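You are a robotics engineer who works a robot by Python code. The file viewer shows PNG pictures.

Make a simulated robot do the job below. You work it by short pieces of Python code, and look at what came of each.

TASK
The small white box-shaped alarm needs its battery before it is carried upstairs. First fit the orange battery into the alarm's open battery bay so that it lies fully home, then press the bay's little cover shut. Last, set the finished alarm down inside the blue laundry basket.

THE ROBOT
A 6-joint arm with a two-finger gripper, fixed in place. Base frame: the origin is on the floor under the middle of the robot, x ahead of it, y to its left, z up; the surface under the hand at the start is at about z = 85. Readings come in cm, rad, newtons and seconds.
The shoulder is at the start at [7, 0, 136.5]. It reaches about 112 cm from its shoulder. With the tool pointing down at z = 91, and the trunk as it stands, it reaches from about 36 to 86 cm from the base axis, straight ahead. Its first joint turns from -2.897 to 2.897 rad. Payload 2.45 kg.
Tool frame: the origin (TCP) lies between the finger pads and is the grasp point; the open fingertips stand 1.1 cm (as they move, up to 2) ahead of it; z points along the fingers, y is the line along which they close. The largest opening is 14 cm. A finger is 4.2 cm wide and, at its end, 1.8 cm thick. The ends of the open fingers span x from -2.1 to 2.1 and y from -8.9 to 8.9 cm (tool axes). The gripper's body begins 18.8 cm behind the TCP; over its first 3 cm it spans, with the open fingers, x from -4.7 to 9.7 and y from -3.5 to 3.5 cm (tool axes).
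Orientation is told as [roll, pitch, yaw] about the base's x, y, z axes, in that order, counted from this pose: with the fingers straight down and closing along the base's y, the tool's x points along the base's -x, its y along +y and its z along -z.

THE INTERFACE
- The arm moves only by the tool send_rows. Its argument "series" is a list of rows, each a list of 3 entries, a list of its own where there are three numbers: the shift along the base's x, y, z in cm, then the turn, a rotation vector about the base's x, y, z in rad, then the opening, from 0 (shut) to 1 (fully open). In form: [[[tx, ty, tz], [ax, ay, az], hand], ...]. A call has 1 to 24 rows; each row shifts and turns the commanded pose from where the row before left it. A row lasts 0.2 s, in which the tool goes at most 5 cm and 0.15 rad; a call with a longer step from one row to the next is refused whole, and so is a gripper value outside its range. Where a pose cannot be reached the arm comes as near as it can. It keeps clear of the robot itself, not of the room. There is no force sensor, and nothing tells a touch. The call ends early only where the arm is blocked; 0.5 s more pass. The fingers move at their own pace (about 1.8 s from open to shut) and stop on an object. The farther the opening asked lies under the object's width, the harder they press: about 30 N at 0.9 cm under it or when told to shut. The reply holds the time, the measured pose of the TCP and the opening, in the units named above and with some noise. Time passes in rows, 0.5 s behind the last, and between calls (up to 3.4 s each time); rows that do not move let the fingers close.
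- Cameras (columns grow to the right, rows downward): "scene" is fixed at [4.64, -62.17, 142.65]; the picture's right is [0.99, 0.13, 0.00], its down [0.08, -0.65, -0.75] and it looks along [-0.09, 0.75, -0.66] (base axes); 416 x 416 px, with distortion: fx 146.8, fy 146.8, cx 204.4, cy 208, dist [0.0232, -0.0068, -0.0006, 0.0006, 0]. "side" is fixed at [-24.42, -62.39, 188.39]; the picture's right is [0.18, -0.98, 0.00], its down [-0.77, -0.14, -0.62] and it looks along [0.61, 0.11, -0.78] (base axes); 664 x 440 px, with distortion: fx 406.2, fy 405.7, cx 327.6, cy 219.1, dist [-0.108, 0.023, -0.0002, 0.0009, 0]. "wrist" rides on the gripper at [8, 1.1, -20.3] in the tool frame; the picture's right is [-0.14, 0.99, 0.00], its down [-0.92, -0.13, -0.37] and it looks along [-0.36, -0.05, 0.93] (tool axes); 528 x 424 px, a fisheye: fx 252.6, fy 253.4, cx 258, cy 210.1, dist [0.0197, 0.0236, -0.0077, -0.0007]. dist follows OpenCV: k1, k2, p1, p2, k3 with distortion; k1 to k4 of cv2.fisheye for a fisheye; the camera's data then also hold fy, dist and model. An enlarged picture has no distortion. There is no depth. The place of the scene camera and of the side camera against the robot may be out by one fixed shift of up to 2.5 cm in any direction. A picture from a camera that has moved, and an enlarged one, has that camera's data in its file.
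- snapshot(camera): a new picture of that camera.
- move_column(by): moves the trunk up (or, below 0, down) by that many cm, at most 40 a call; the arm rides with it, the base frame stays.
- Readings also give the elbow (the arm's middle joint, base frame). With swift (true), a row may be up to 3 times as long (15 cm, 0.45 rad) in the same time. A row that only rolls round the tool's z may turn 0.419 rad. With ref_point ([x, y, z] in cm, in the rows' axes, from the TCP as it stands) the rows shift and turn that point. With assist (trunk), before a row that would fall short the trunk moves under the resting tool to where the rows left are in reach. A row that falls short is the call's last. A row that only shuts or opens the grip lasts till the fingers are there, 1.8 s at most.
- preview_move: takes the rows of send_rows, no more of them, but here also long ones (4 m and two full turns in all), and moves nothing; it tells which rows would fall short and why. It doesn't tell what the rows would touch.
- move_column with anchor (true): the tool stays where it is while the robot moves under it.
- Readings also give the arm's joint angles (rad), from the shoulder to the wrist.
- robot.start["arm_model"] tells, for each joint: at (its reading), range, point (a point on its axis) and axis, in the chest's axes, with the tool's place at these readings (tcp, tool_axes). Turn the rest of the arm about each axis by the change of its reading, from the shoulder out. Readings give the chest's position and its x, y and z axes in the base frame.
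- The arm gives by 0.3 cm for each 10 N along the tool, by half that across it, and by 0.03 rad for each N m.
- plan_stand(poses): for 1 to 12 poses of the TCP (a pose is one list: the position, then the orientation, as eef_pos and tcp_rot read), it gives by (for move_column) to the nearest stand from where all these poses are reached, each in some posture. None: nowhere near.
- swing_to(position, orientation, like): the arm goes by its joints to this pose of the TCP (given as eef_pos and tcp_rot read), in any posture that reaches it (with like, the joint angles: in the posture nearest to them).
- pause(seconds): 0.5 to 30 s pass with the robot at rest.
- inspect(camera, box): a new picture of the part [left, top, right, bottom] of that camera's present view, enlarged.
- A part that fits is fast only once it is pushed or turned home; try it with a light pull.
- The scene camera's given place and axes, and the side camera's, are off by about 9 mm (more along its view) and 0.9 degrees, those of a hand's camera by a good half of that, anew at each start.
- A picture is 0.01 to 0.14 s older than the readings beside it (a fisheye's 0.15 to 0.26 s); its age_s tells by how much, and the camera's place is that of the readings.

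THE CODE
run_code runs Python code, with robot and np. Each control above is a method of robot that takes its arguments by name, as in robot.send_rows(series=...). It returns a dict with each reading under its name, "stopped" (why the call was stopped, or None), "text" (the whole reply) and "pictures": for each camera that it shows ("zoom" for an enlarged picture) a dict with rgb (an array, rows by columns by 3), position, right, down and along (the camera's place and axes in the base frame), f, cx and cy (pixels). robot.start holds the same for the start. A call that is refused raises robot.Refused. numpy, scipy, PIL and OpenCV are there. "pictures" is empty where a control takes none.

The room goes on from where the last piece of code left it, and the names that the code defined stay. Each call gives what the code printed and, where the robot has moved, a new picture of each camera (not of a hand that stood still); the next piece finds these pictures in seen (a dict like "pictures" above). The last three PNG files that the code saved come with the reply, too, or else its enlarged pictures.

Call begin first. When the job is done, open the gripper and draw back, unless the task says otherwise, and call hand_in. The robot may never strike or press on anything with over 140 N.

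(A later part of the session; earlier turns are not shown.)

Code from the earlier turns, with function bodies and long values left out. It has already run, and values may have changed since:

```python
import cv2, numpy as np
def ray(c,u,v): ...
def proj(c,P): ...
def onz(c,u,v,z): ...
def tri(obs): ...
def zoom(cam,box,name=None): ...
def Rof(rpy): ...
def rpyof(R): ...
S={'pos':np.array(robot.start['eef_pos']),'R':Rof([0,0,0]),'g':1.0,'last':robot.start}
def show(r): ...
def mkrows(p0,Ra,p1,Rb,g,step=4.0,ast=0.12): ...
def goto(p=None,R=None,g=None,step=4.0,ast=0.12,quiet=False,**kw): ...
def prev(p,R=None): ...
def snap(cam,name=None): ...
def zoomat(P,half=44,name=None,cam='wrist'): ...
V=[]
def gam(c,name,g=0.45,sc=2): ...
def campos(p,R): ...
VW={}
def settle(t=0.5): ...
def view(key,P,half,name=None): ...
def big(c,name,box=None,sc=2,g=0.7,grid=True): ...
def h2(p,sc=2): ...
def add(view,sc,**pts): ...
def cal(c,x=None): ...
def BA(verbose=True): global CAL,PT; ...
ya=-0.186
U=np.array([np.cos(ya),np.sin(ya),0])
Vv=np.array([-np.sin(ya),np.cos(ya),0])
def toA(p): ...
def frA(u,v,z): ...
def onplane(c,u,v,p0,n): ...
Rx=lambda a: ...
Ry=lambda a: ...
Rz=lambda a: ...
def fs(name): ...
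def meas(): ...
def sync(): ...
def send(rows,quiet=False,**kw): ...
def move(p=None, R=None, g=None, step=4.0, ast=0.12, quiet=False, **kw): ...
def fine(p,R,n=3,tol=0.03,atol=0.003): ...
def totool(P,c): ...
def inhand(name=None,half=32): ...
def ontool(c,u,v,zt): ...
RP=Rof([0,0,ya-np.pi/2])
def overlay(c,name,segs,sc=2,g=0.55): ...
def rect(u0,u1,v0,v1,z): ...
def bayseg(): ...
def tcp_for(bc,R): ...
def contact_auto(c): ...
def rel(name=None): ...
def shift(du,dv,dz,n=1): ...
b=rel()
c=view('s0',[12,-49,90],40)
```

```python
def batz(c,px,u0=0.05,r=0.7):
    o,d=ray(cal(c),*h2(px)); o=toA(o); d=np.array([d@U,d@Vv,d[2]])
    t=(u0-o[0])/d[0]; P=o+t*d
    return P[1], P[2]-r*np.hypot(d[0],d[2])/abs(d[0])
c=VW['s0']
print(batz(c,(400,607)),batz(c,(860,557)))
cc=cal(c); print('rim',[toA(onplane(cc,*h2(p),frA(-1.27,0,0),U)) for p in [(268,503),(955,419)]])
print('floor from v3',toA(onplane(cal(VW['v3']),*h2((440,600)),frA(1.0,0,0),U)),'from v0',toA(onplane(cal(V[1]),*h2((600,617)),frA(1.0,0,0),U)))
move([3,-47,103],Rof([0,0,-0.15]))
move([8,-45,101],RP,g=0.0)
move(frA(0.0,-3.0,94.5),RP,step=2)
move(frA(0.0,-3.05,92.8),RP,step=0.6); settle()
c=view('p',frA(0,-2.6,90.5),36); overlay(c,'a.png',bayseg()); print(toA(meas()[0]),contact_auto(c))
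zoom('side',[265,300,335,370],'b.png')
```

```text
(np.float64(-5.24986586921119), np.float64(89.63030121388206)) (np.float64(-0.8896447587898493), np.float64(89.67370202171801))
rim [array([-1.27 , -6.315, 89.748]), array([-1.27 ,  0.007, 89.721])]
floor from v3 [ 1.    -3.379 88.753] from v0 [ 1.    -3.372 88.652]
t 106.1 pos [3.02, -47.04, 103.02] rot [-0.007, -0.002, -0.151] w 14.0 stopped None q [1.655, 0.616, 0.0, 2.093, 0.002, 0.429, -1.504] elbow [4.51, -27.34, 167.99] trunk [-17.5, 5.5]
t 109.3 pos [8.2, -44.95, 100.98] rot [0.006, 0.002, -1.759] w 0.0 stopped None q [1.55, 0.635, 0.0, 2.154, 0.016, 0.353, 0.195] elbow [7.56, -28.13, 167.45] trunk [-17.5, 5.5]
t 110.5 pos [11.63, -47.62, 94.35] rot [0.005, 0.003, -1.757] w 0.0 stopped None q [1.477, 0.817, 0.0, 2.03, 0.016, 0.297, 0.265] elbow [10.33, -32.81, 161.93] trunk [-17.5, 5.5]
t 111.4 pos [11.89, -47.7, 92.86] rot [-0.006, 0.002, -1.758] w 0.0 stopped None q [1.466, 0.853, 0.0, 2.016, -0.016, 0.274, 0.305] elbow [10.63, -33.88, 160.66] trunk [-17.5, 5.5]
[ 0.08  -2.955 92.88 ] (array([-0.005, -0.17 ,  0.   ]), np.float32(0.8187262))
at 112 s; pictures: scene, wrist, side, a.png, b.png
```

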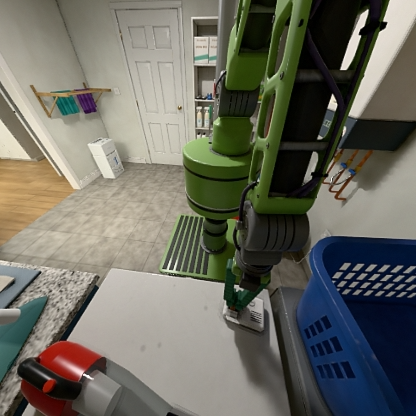

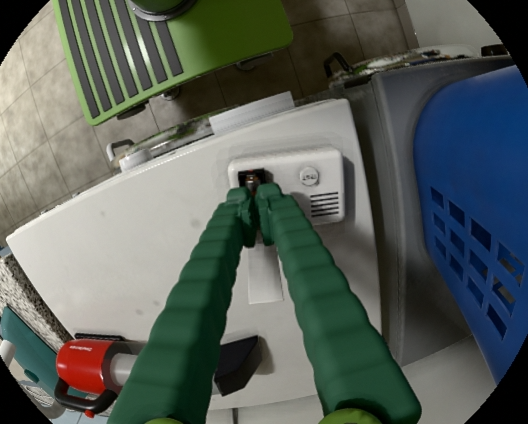

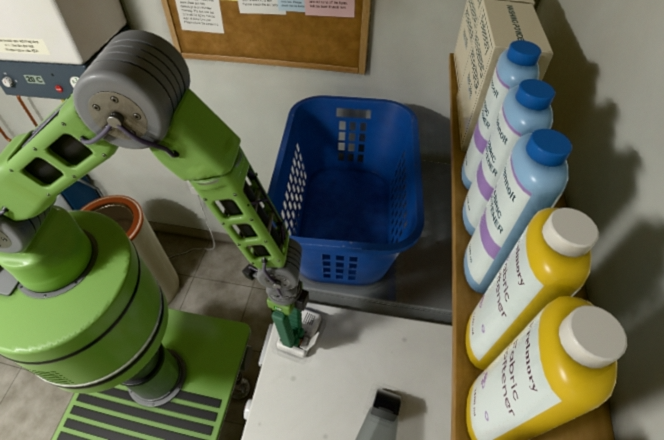

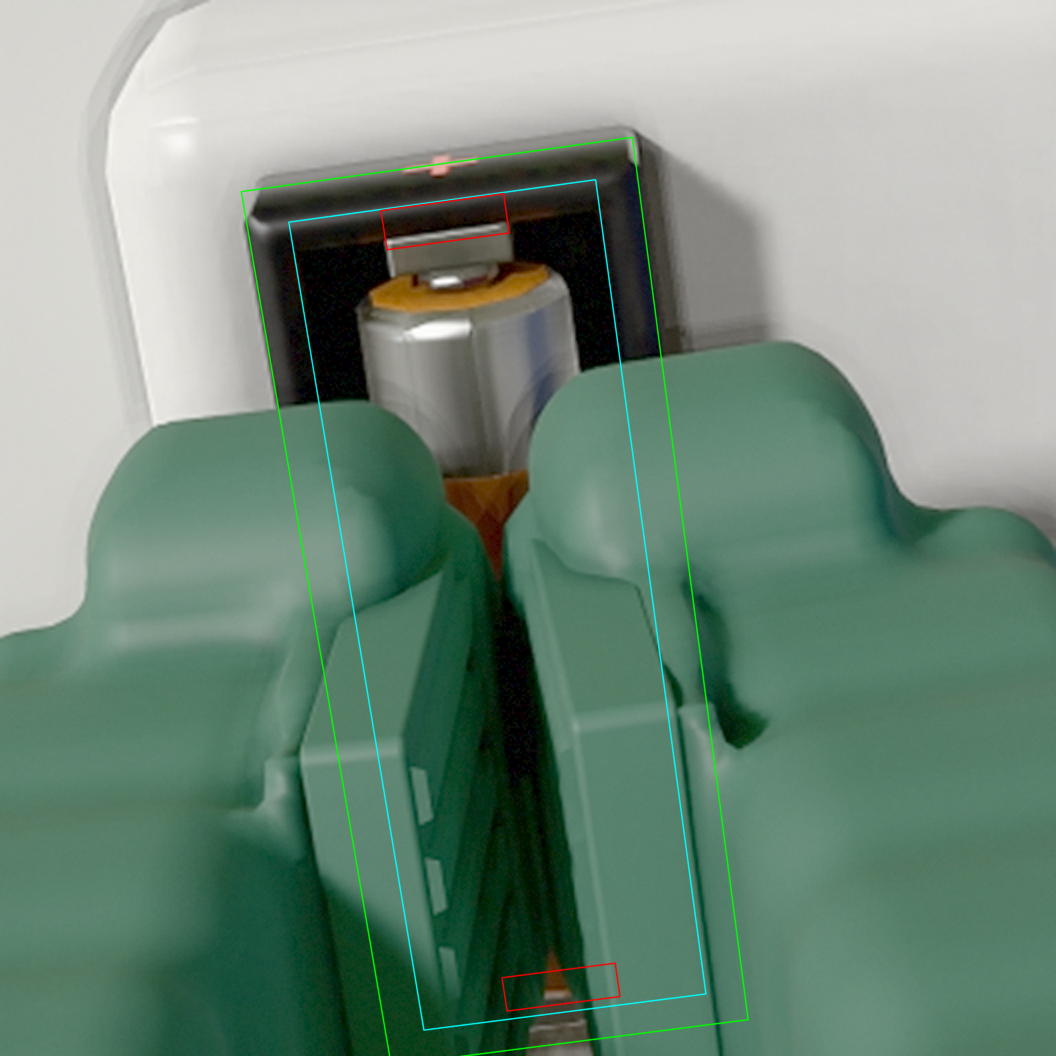

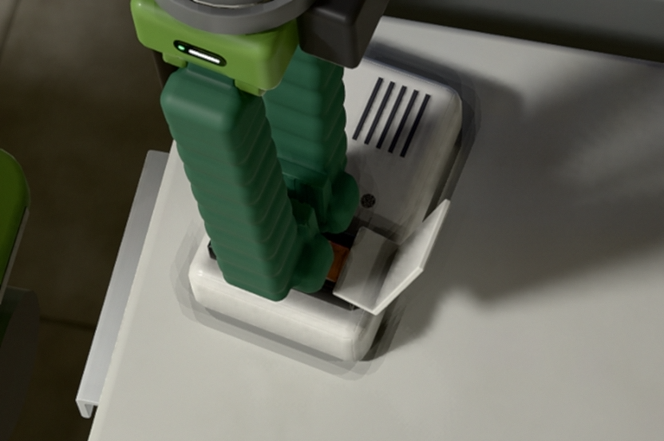

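```python
shift(-0.05,-0.15,-0.4,2); print(toA(S['pos']),toA(meas()[0]))
for i in range(8):
    r=shift(0,0,-0.15); p=meas()[0]
    print(round(S['pos'][2],2),toA(p),r['tcp_rot'],r['width'])
    if p[2]-S['pos'][2]>0.62: break
settle()
c=view('p',frA(0,-2.6,90.5),36); big(c,'a.png',g=0.55)
zoom('side',[265,300,335,370],'b.png')
```

```text
[-0.05 -3.2  92.4 ] [ 0.013 -3.354 92.46 ]
92.25 [ 0.009 -3.334 92.23 ] [-0.006, 0.002, -1.758] 0.0
92.1 [-0.011 -3.389 92.23 ] [-0.006, 0.002, -1.758] 0.0
91.95 [ 0.095 -3.247 92.02 ] [-0.006, 0.002, -1.758] 0.0
91.8 [-0.048 -3.243 91.85 ] [-0.006, 0.002, -1.758] 0.0
91.65 [-0.068 -3.247 91.83 ] [-0.006, 0.0, -1.758] 0.0
91.5 [-0.068 -3.247 91.81 ] [-0.006, 0.0, -1.758] 0.0
91.35 [-0.019 -3.452 91.8  ] [-0.004, 0.0, -1.758] 0.0
91.2 [-0.059 -3.459 91.78 ] [-0.001, -0.001, -1.757] 0.0
at 118 s; pictures: scene, wrist, side, a.png, b.png
```

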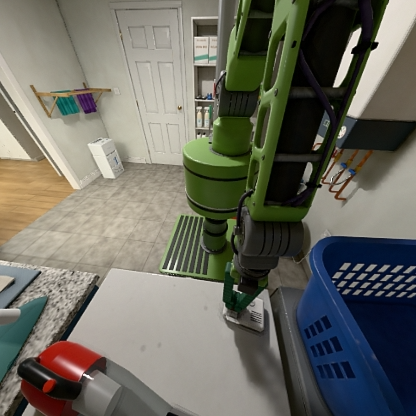

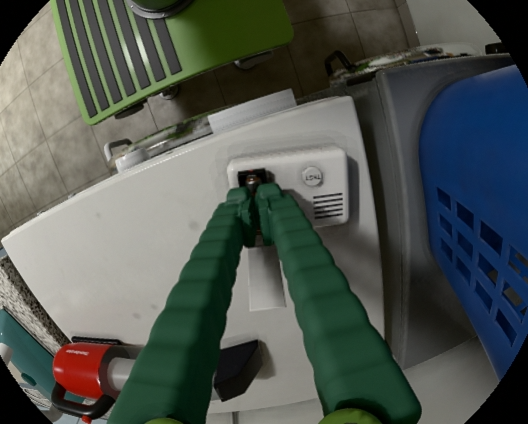

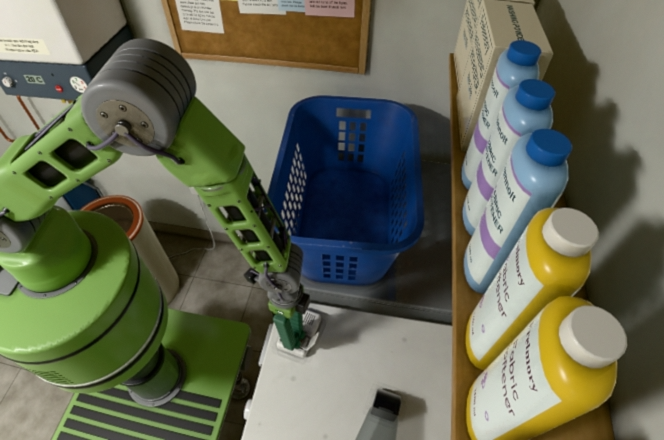

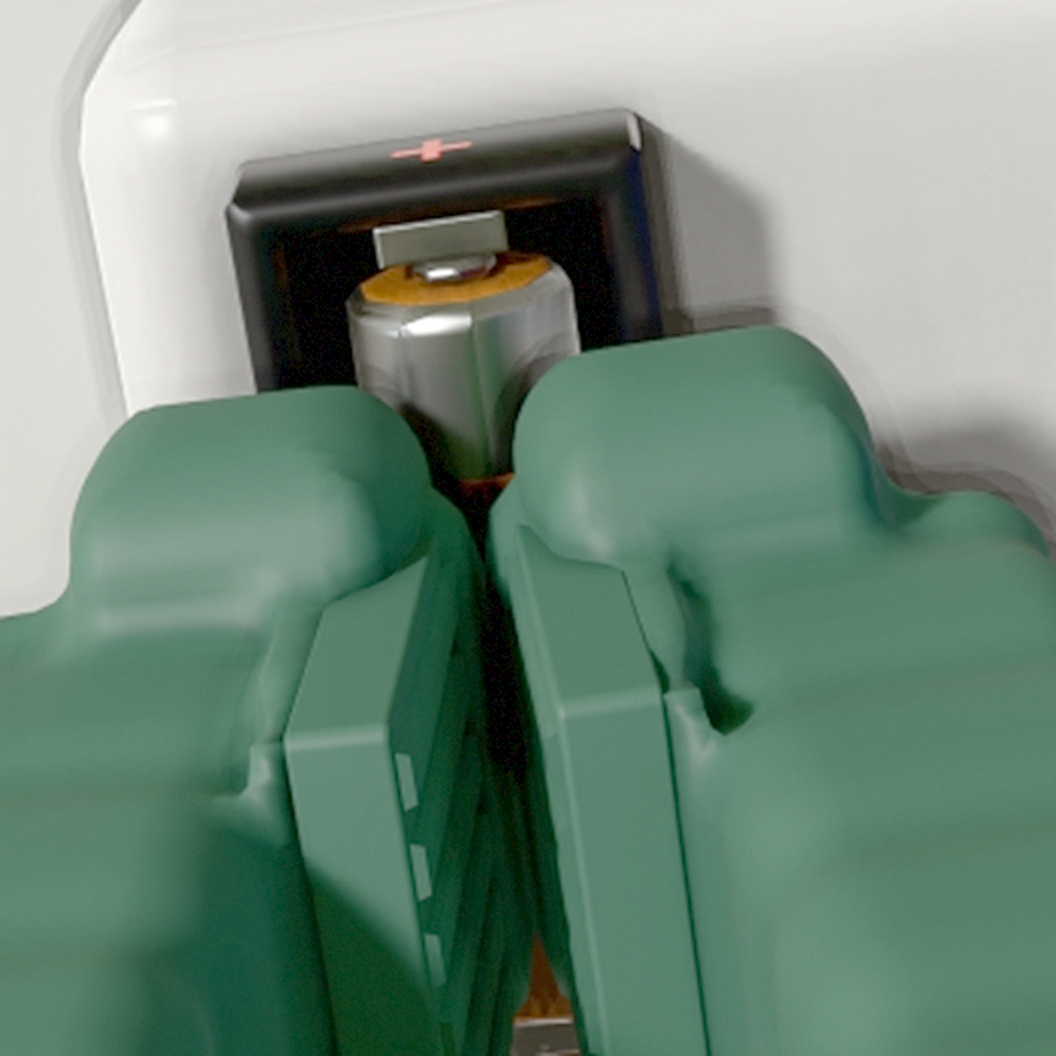

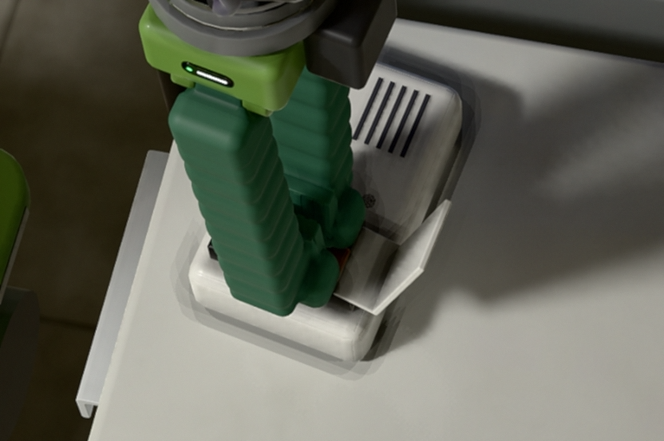

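```python
shift(0,0.1,1.5,3); 
move(frA(0,-1.5,96),RP,step=1.5)
RC=Rof([0,0,ya])
move(frA(0,-1.5,96),RC)
move(frA(0,-2.6,93.2),RC,step=1); settle()
c=view('p',frA(0,-3,90.5),44); overlay(c,'a.png',bayseg()); print(toA(meas()[0]))
zoom('side',[265,300,335,370],'b.png')
```

```text
t 119.7 pos [12.18, -46.19, 95.82] rot [-0.003, -0.001, -1.757] w 0.0 stopped None q [1.457, 0.766, 0.0, 2.089, -0.014, 0.288, 0.314] elbow [10.6, -31.57, 163.74] trunk [-17.5, 5.5]
t 122.9 pos [12.09, -46.21, 96.0] rot [-0.002, 0.0, -0.183] w 0.0 stopped None q [1.459, 0.764, 0.0, 2.089, -0.002, 0.286, -1.274] elbow [10.52, -31.6, 163.96] trunk [-17.5, 5.5]
t 124.1 pos [11.84, -47.2, 93.37] rot [0.002, -0.001, -0.188] w 0.0 stopped None q [1.47, 0.84, 0.0, 2.037, 0.0, 0.267, -1.281] elbow [10.27, -33.4, 160.89] trunk [-17.5, 5.5]
[-0.056 -2.502 93.32 ]
at 125 s; pictures: scene, wrist, side, a.png, b.png
```

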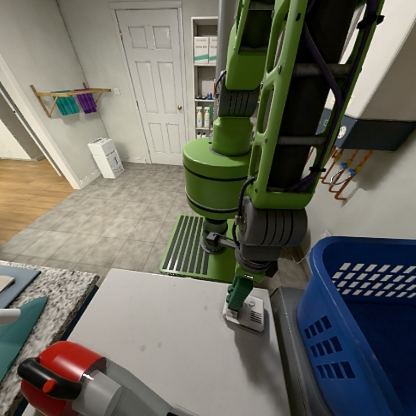

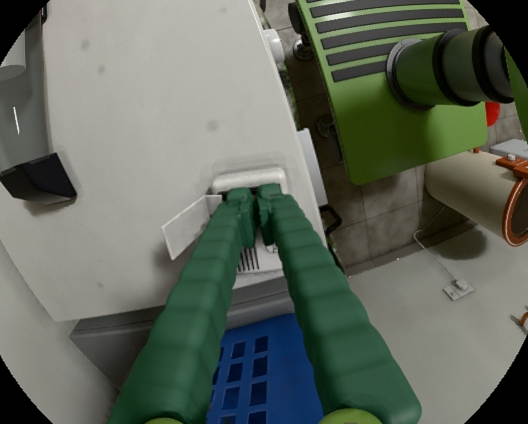

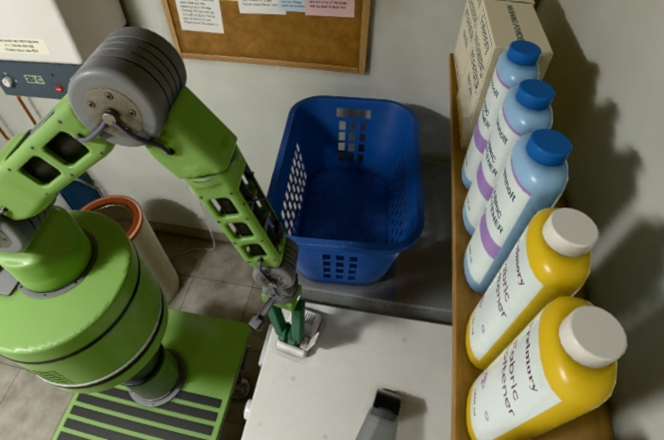

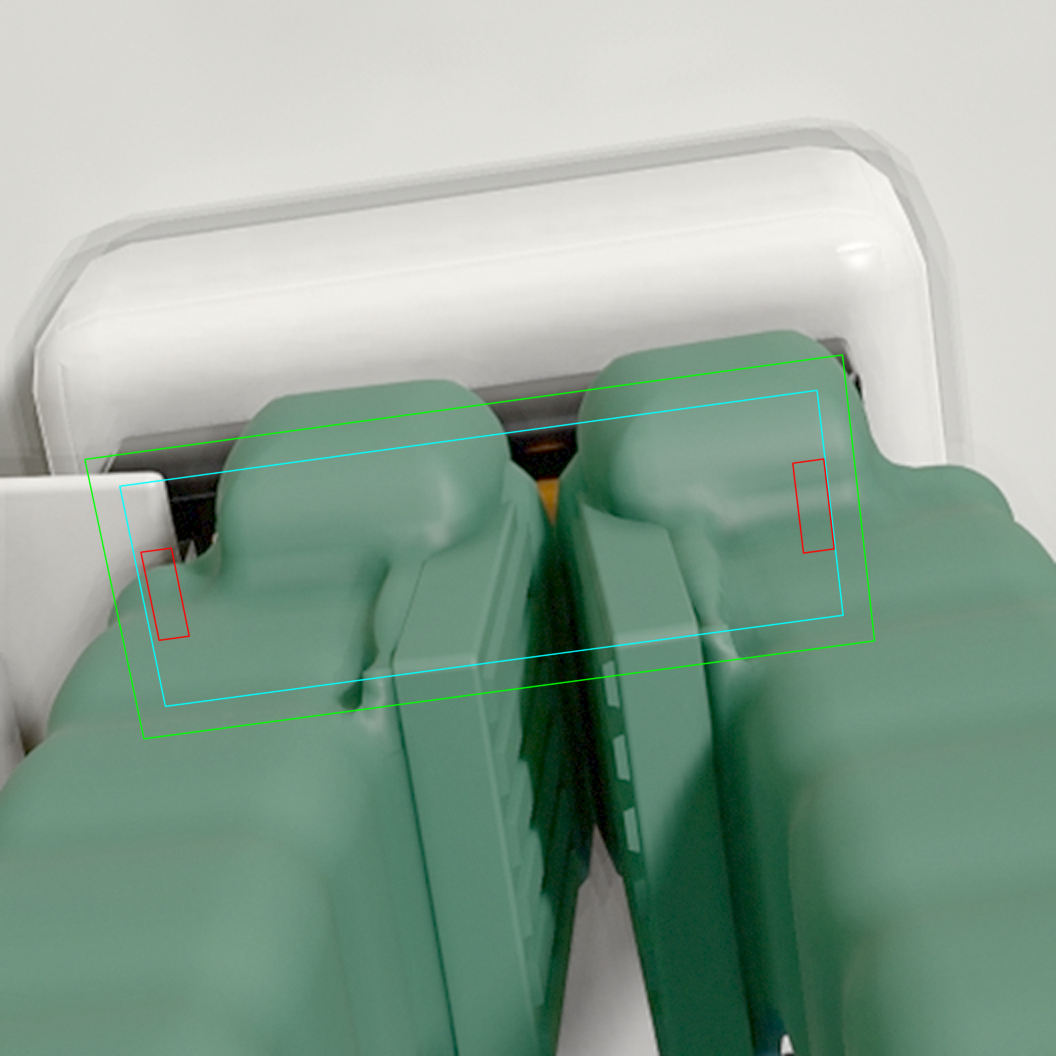

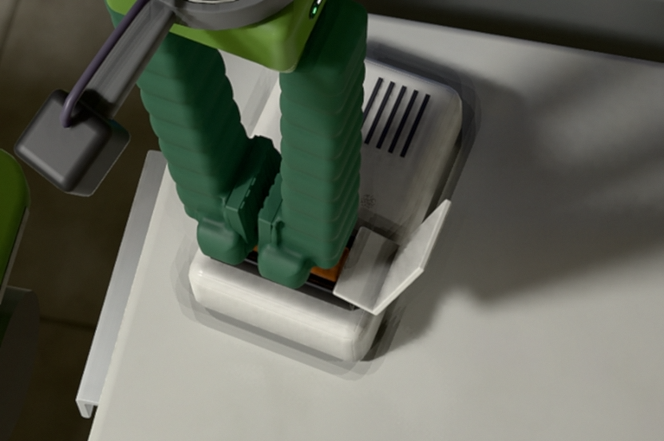

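```python
shift(0,-0.1,-0.55,2); print(toA(S['pos']),toA(meas()[0]))
for i in range(10):
    r=shift(0,0,-0.15); p=meas()[0]
    print(round(S['pos'][2],2),toA(p),r['tcp_rot'],r['width'])
    if p[2]-S['pos'][2]>0.65: break
settle()
zoom('side',[265,300,335,370],'b.png')
shift(0,0.0,1.5,3)
move(frA(0,-2,96),RC,step=1.5)
move([3,-47,103],Rof([0,0,-0.15]),g=1.0)
move([3,-48,94],Rof([0,-0.8,-0.15]))
settle(); settle()
c=view('s1',[12,-49,90],40); overlay(c,'a.png',bayseg(),g=0.6)
```

```text
[-0.   -2.7  92.65] [ 0.067 -2.56  92.84 ]
92.5 [-0.08 -2.7  92.59] [0.0, -0.001, -0.188] 0.0
92.35 [ 0.062 -2.643 92.42 ] [0.0, -0.001, -0.188] 0.0
92.2 [-0.033 -2.569 92.36 ] [0.0, -0.001, -0.188] 0.0
92.05 [ 0.046 -2.717 92.24 ] [0.0, -0.001, -0.188] 0.0
91.9 [ 0.048 -2.727 92.23 ] [0.0, -0.001, -0.188] 0.0
91.75 [ 0.097 -2.667 92.23 ] [0.0, -0.001, -0.188] 0.0
91.6 [ 0.109 -2.675 92.22 ] [0.0, -0.001, -0.188] 0.0
91.45 [ 0.111 -2.684 92.21 ] [-0.001, 0.001, -0.185] 0.0
t 131.6 pos [12.06, -46.64, 96.07] rot [-0.001, 0.001, -0.185] w 0.0 stopped None q [1.464, 0.77, 0.0, 2.073, -0.002, 0.298, -1.276] elbow [10.76, -31.44, 163.62] trunk [-17.5, 5.5]
t 132.7 pos [2.77, -47.23, 102.89] rot [0.004, -0.011, -0.153] w 5.37 stopped None q [1.669, 0.621, 0.0, 2.082, 0.028, 0.44, -1.543] elbow [4.12, -27.58, 167.9] trunk [-17.5, 5.5]
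t 134.6 pos [3.15, -47.7, 93.89] rot [-0.002, -0.792, -0.147] w 13.99 stopped None q [2.108, 1.075, 0.0, 1.82, 0.991, 0.909, -2.854] elbow [-12.45, -32.97, 152.63] trunk [-17.5, 5.5]
at 136 s; pictures: scene, wrist, side, b.png, a.png
```

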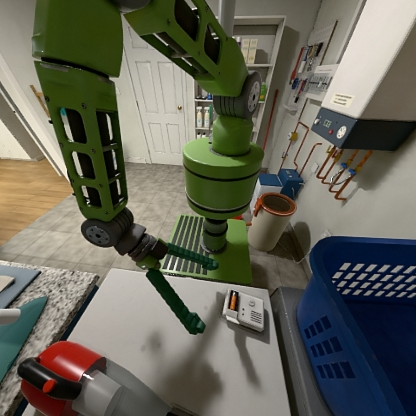

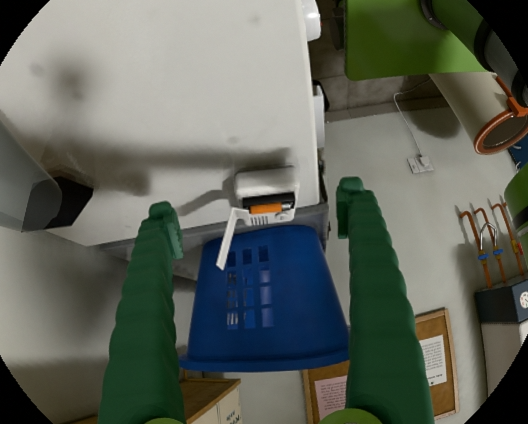

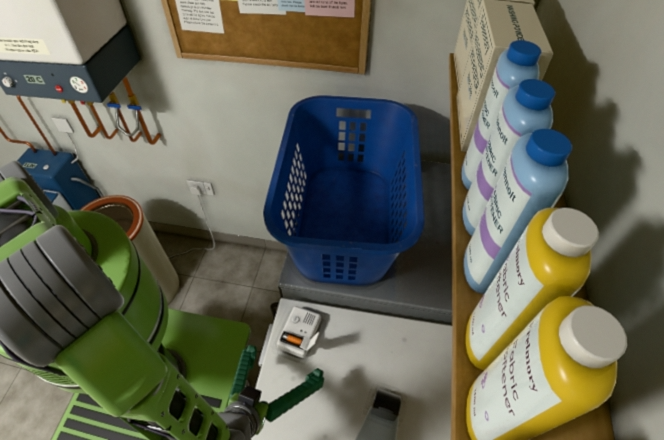

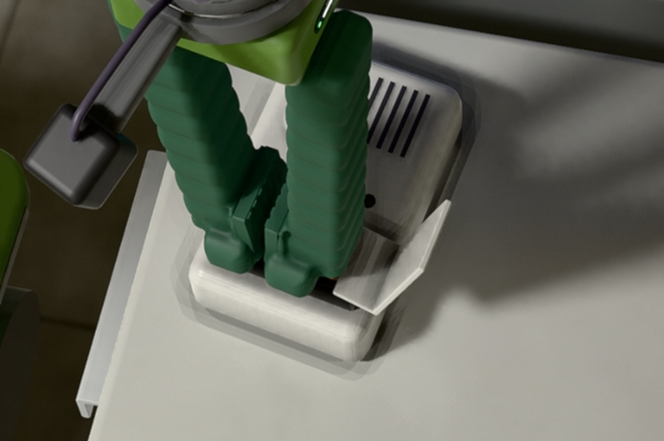

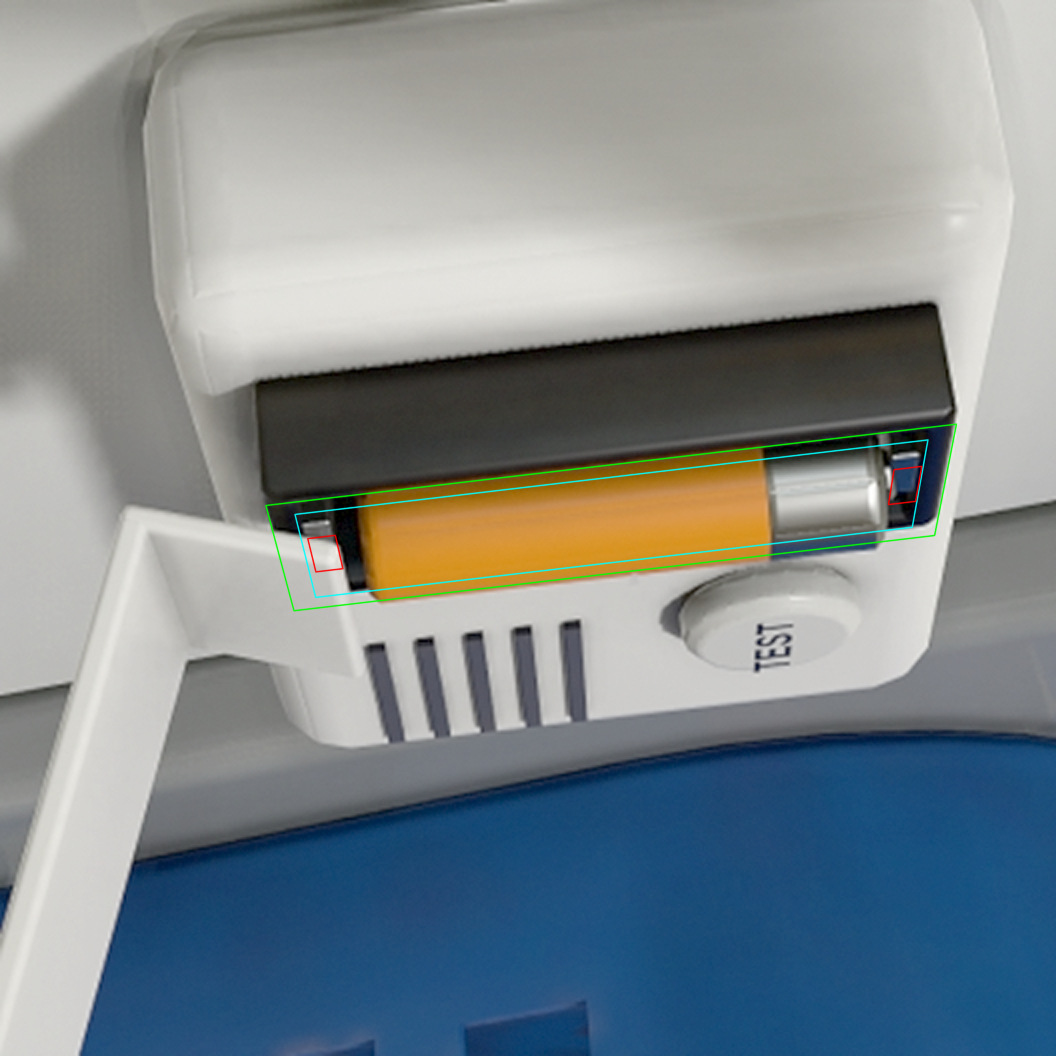

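```python
move([3,-47,103],Rof([0,0,-0.15]))
move(frA(-3,-12,102),RC,g=0.0)
send([[[0,0,0],[0,0,0],0.0]]*2)
move(frA(0,-14.5,101),RC,step=2)
move(frA(0,-14.2,95.8),RC,step=1.5); settle()
print(toA(meas()[0]))
c=view('p',frA(0,-7,92),60,'a.png')
zoom('side',[265,290,365,380],'b.png')
```

```text
t 137.6 pos [2.95, -47.0, 102.91] rot [0.001, -0.006, -0.152] w 13.99 stopped None q [1.662, 0.62, 0.0, 2.086, 0.017, 0.438, -1.525] elbow [4.34, -27.66, 168.06] trunk [-17.5, 5.5]
t 138.9 pos [7.17, -56.23, 102.12] rot [0.001, 0.005, -0.184] w 6.39 stopped None q [1.566, 0.759, 0.0, 1.792, -0.005, 0.59, -1.377] elbow [7.18, -31.42, 163.91] trunk [-17.5, 5.5]
t 139.7 pos [7.15, -56.1, 102.11] rot [0.001, 0.005, -0.184] w 0.01 stopped None q [1.567, 0.759, 0.0, 1.796, -0.005, 0.588, -1.377] elbow [7.28, -31.21, 163.98] trunk [-17.5, 5.5]
t 140.7 pos [9.66, -58.9, 101.1] rot [0.0, -0.004, -0.186] w 0.01 stopped None q [1.527, 0.824, 0.0, 1.691, 0.005, 0.625, -1.347] elbow [8.28, -33.22, 162.04] trunk [-17.5, 5.5]
t 141.8 pos [9.79, -58.93, 95.76] rot [0.001, 0.004, -0.185] w 0.01 stopped None q [1.522, 0.922, 0.0, 1.672, -0.009, 0.548, -1.33] elbow [8.78, -35.61, 158.46] trunk [-17.5, 5.5]
[  0.091 -14.37   95.79 ]
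at 142 s; pictures: scene, wrist, side, a.png, b.png
```

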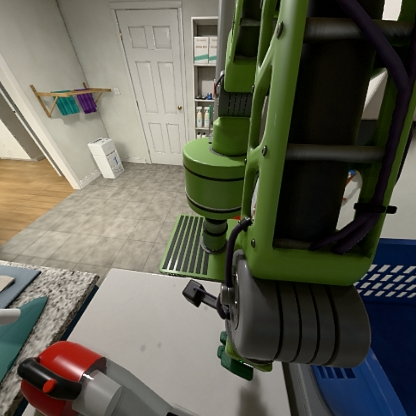

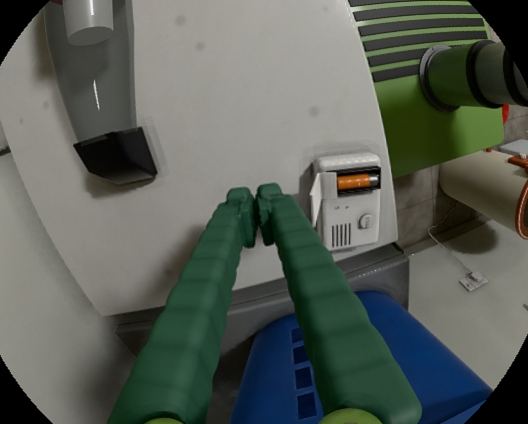

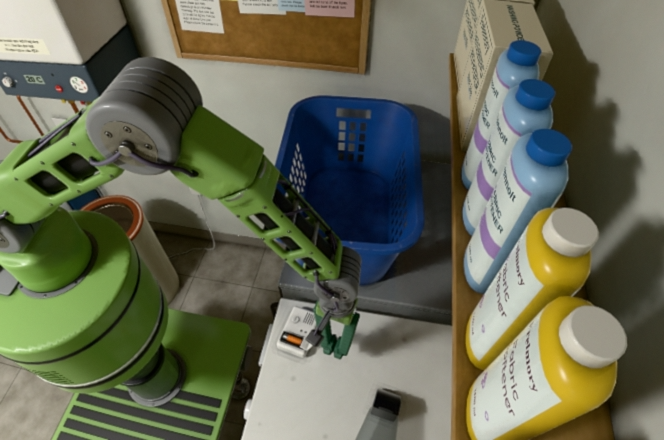

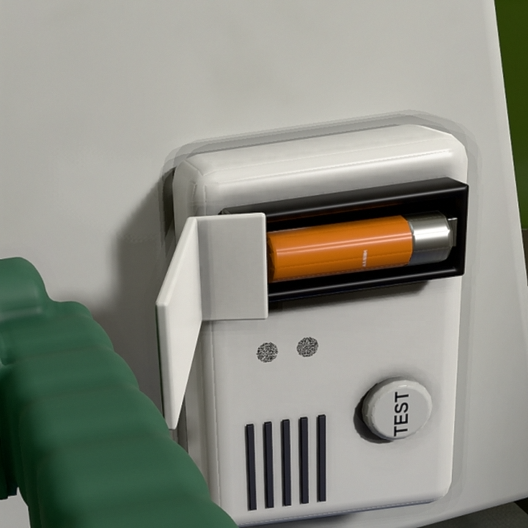

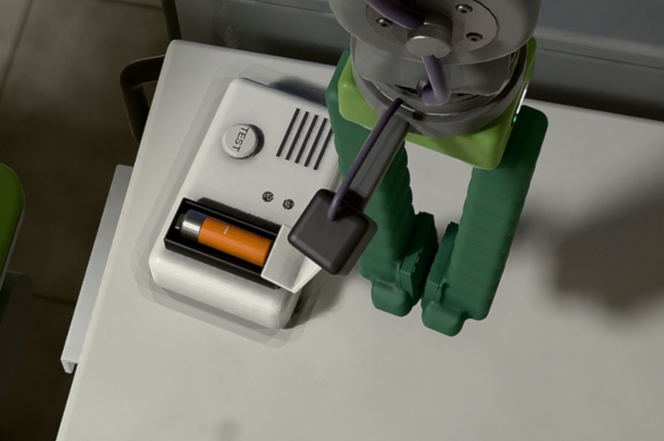

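```python
goto(frA(0,-10.35,95.8),step=0.4)
settle(); c=view('p',frA(0,-5,91),56,'a.png')
goto(frA(0,-8.6,96.0),step=0.3)
settle(); c=view('p',frA(0,-4,91),56); overlay(c,'b.png',bayseg(),g=0.8)
zoom('side',[265,290,365,380],'c.png')
```

```text
t 144.5 pos [10.47, -54.84, 95.84] rot [-0.003, 0.003, -0.187] w 0.01 stopped None q [1.504, 0.866, 0.0, 1.815, -0.009, 0.457, -1.311] elbow [9.11, -34.48, 160.23] trunk [-17.5, 5.5]
t 146.6 pos [10.78, -53.2, 95.86] rot [-0.002, 0.003, -0.187] w 0.01 stopped None q [1.497, 0.845, 0.0, 1.869, -0.01, 0.426, -1.304] elbow [9.33, -33.59, 161.02] trunk [-17.5, 5.5]
at 147 s; pictures: scene, wrist, side, a.png, b.png, c.png
```

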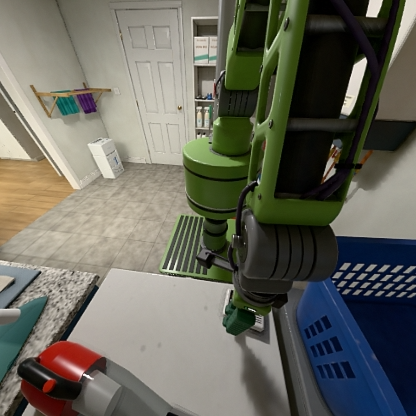

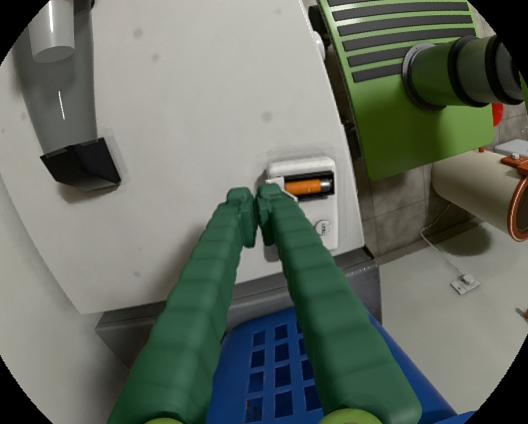

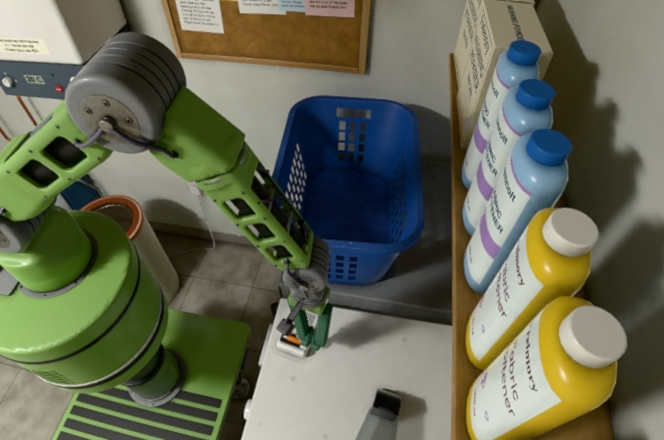

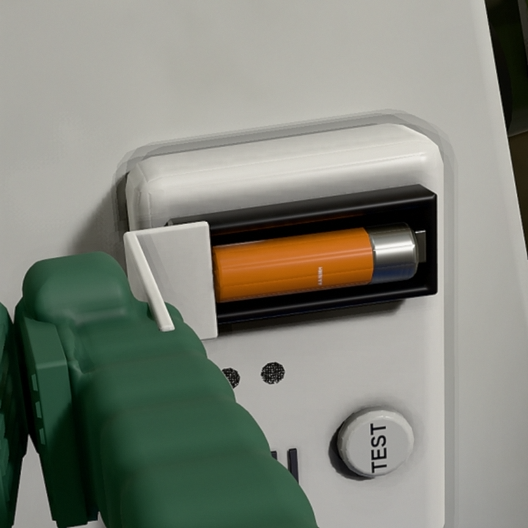

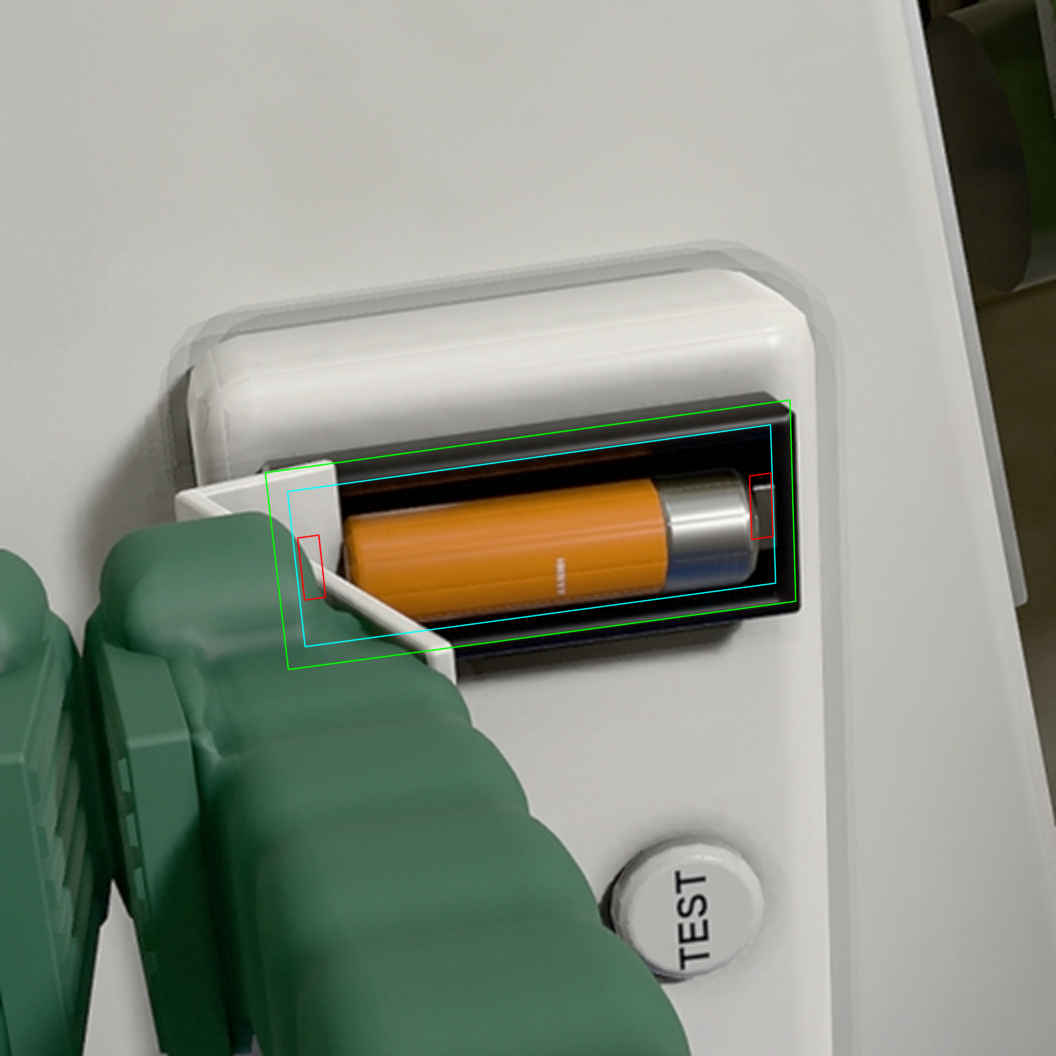

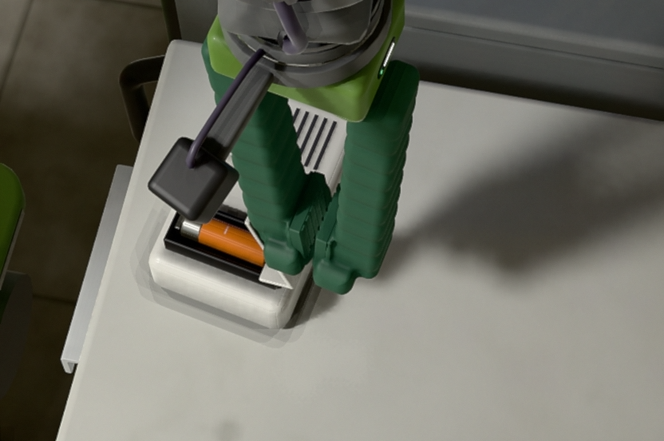

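```python
cc=cal(VW['p'])
off=toA(onz(cc,*h2((795,412)),89.75))-np.array([-1.27,0,89.75]); print('off',off)
for n,p in dict(bend=(177,494),leg=(332,461),tip=(453,648)).items():
    print(n,toA(onplane(cc,*h2(p),frA(-1.46+off[0],0,0),U))-off)
```

```text
off [0.164 0.075 0.   ]
bend [-1.46  -7.473 90.318]
leg [-1.46  -5.567 89.773]
tip [-1.46  -5.227 97.06 ]
at 147 s; pictures: none, as the robot has not moved
```

```python
for v,z in [(-6.95,95.5),(-4.9,95.0),(-3.5,94.2)]:
    goto(frA(0,v,z),step=0.3)
settle(); c=view('p',frA(0,-3,91),56); overlay(c,'a.png',bayseg(),g=0.8)
zoom('side',[265,290,365,380],'b.png')
zoom('scene',[205,270,285,350],'c.png')
```

```text
t 148.7 pos [11.08, -51.59, 95.38] rot [-0.002, 0.003, -0.187] w 0.01 stopped None q [1.489, 0.834, 0.0, 1.92, -0.01, 0.387, -1.293] elbow [10.01, -33.32, 161.84] trunk [-17.5, 5.5]
t 150.5 pos [11.57, -49.62, 94.88] rot [-0.003, 0.003, -0.187] w 0.01 stopped None q [1.477, 0.824, 0.0, 1.981, -0.012, 0.335, -1.279] elbow [10.25, -33.4, 161.6] trunk [-17.5, 5.5]
t 152.1 pos [11.68, -48.29, 94.18] rot [-0.002, 0.003, -0.187] w 0.01 stopped None q [1.471, 0.827, 0.0, 2.016, -0.014, 0.297, -1.272] elbow [10.36, -32.93, 161.9] trunk [-17.5, 5.5]
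at 153 s; pictures: scene, wrist, side, a.png, b.png, c.png
```

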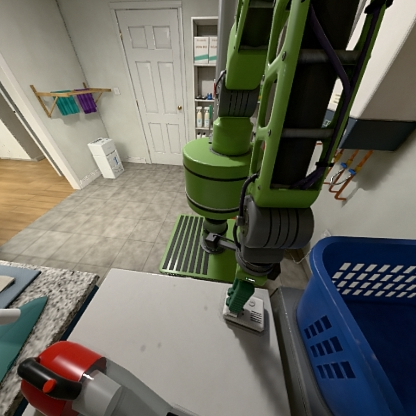

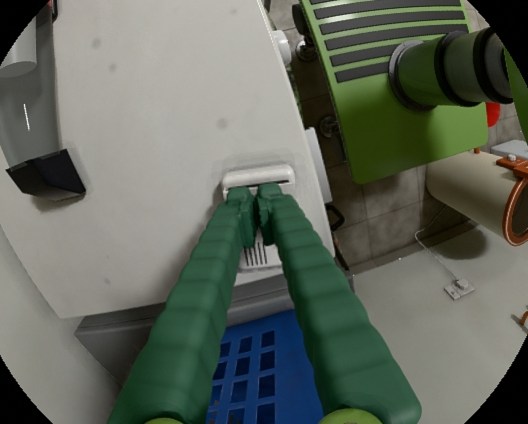

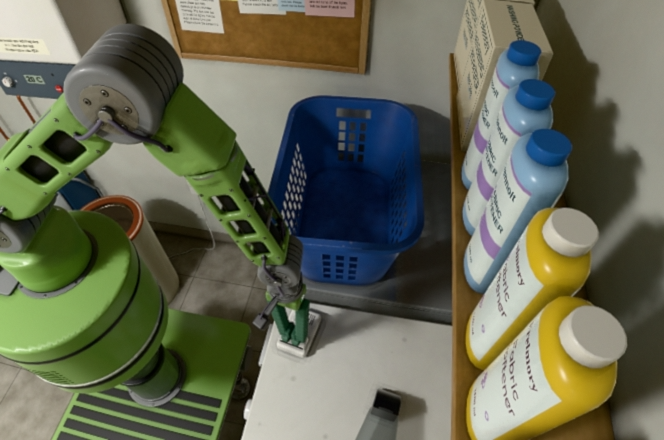

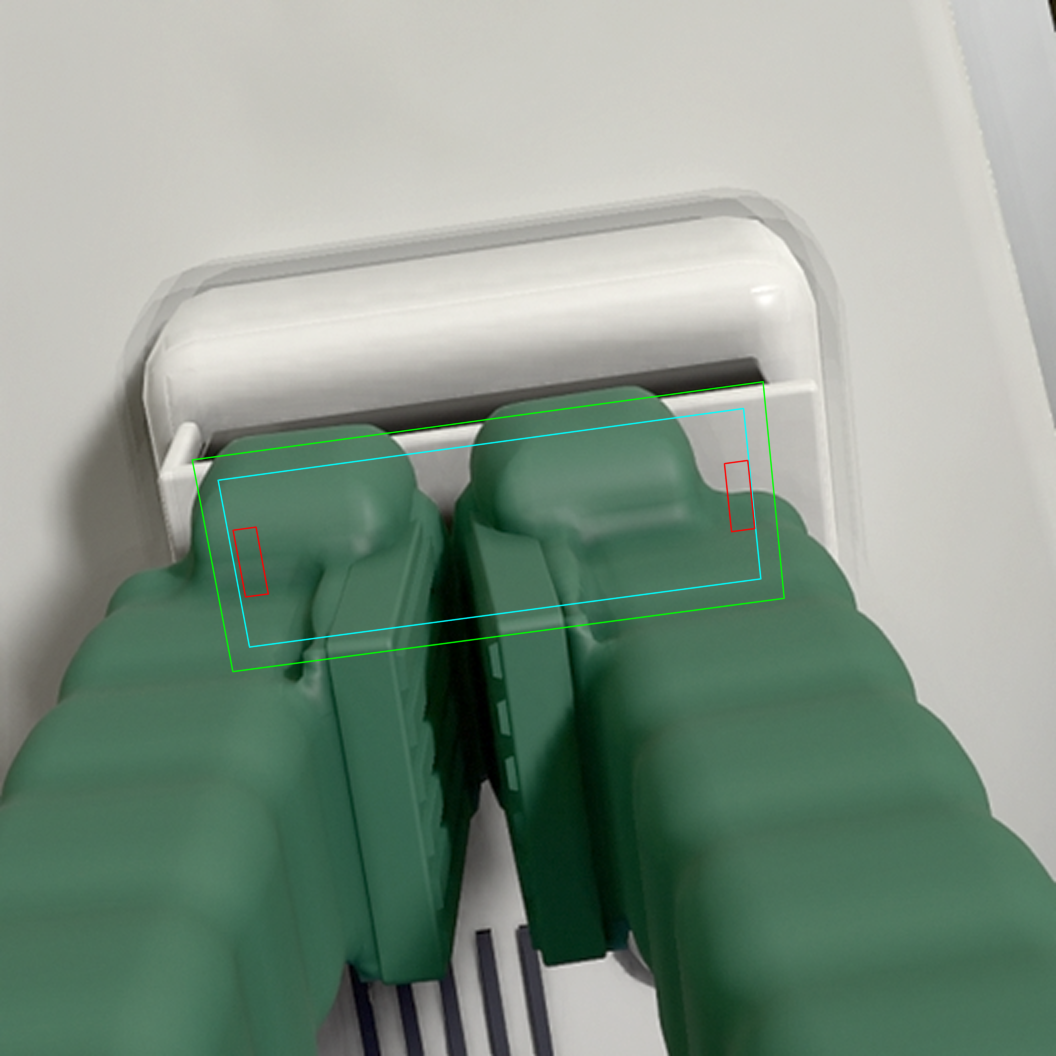

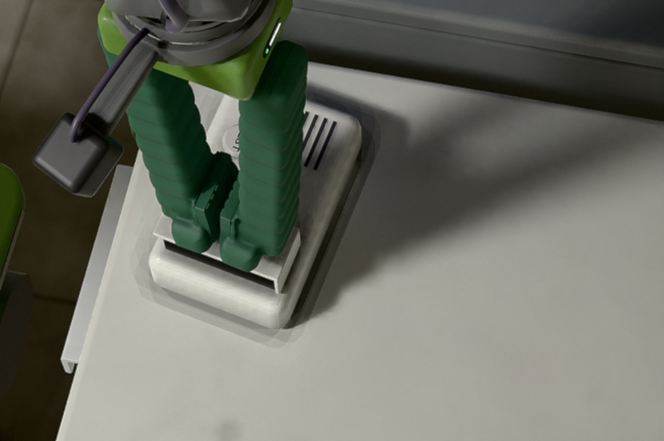

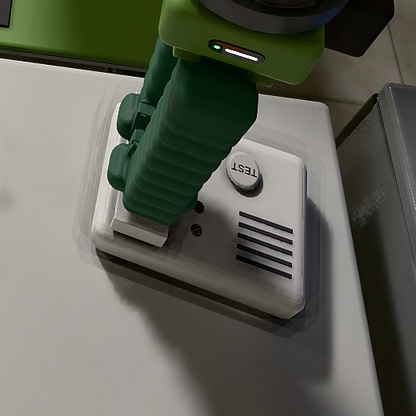

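```python
goto(frA(0,-2.0,94.3),step=0.4)
goto(frA(0,-2.0,93.6),step=0.3)
for i in range(14):
    r=shift(0,0,-0.15); p=meas()[0]
    print(round(S['pos'][2],2),toA(p),r['tcp_rot'],r['width'])
    if p[2]-S['pos'][2]>0.65: break
settle(); c=view('p',frA(0,-3,91),56); overlay(c,'a.png',bayseg(),g=0.8)
zoom('side',[265,290,365,380],'b.png')
```

```text
t 153.6 pos [12.05, -46.67, 94.19] rot [-0.002, 0.003, -0.187] w 0.01 stopped None q [1.459, 0.813, 0.0, 2.061, -0.017, 0.265, -1.257] elbow [10.57, -32.88, 162.04] trunk [-17.5, 5.5]
t 154.6 pos [12.22, -46.8, 93.43] rot [-0.002, 0.003, -0.187] w 0.01 stopped None q [1.459, 0.829, 0.0, 2.056, -0.016, 0.255, -1.26] elbow [10.81, -33.17, 161.69] trunk [-17.5, 5.5]
93.45 [ 0.099 -1.974 93.4  ] [-0.002, 0.003, -0.185] 0.01
93.3 [ 0.134 -1.998 93.31 ] [-0.002, 0.003, -0.187] 0.01
93.15 [-0.011 -2.036 93.12 ] [-0.002, 0.003, -0.187] 0.01
93.0 [ 0.068 -2.133 92.84 ] [-0.002, 0.003, -0.187] 0.01
92.85 [ 0.101 -1.984 92.76 ] [-0.002, 0.003, -0.187] 0.01
92.7 [ 0.043 -2.107 92.7  ] [-0.002, 0.003, -0.187] 0.01
92.55 [-0.043 -2.031 92.57 ] [-0.002, 0.003, -0.187] 0.01
92.4 [-0.043 -2.031 92.56 ] [-0.002, 0.003, -0.187] 0.01
92.25 [-0.043 -2.031 92.55 ] [-0.002, 0.003, -0.187] 0.01
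92.1 [-0.043 -2.031 92.54 ] [-0.003, 0.003, -0.187] 0.01
91.95 [-0.043 -2.031 92.53 ] [-0.003, 0.001, -0.187] 0.01
91.8 [-0.041 -2.041 92.53 ] [-0.003, 0.001, -0.187] 0.01
at 161 s; pictures: scene, wrist, side, a.png, b.png
```

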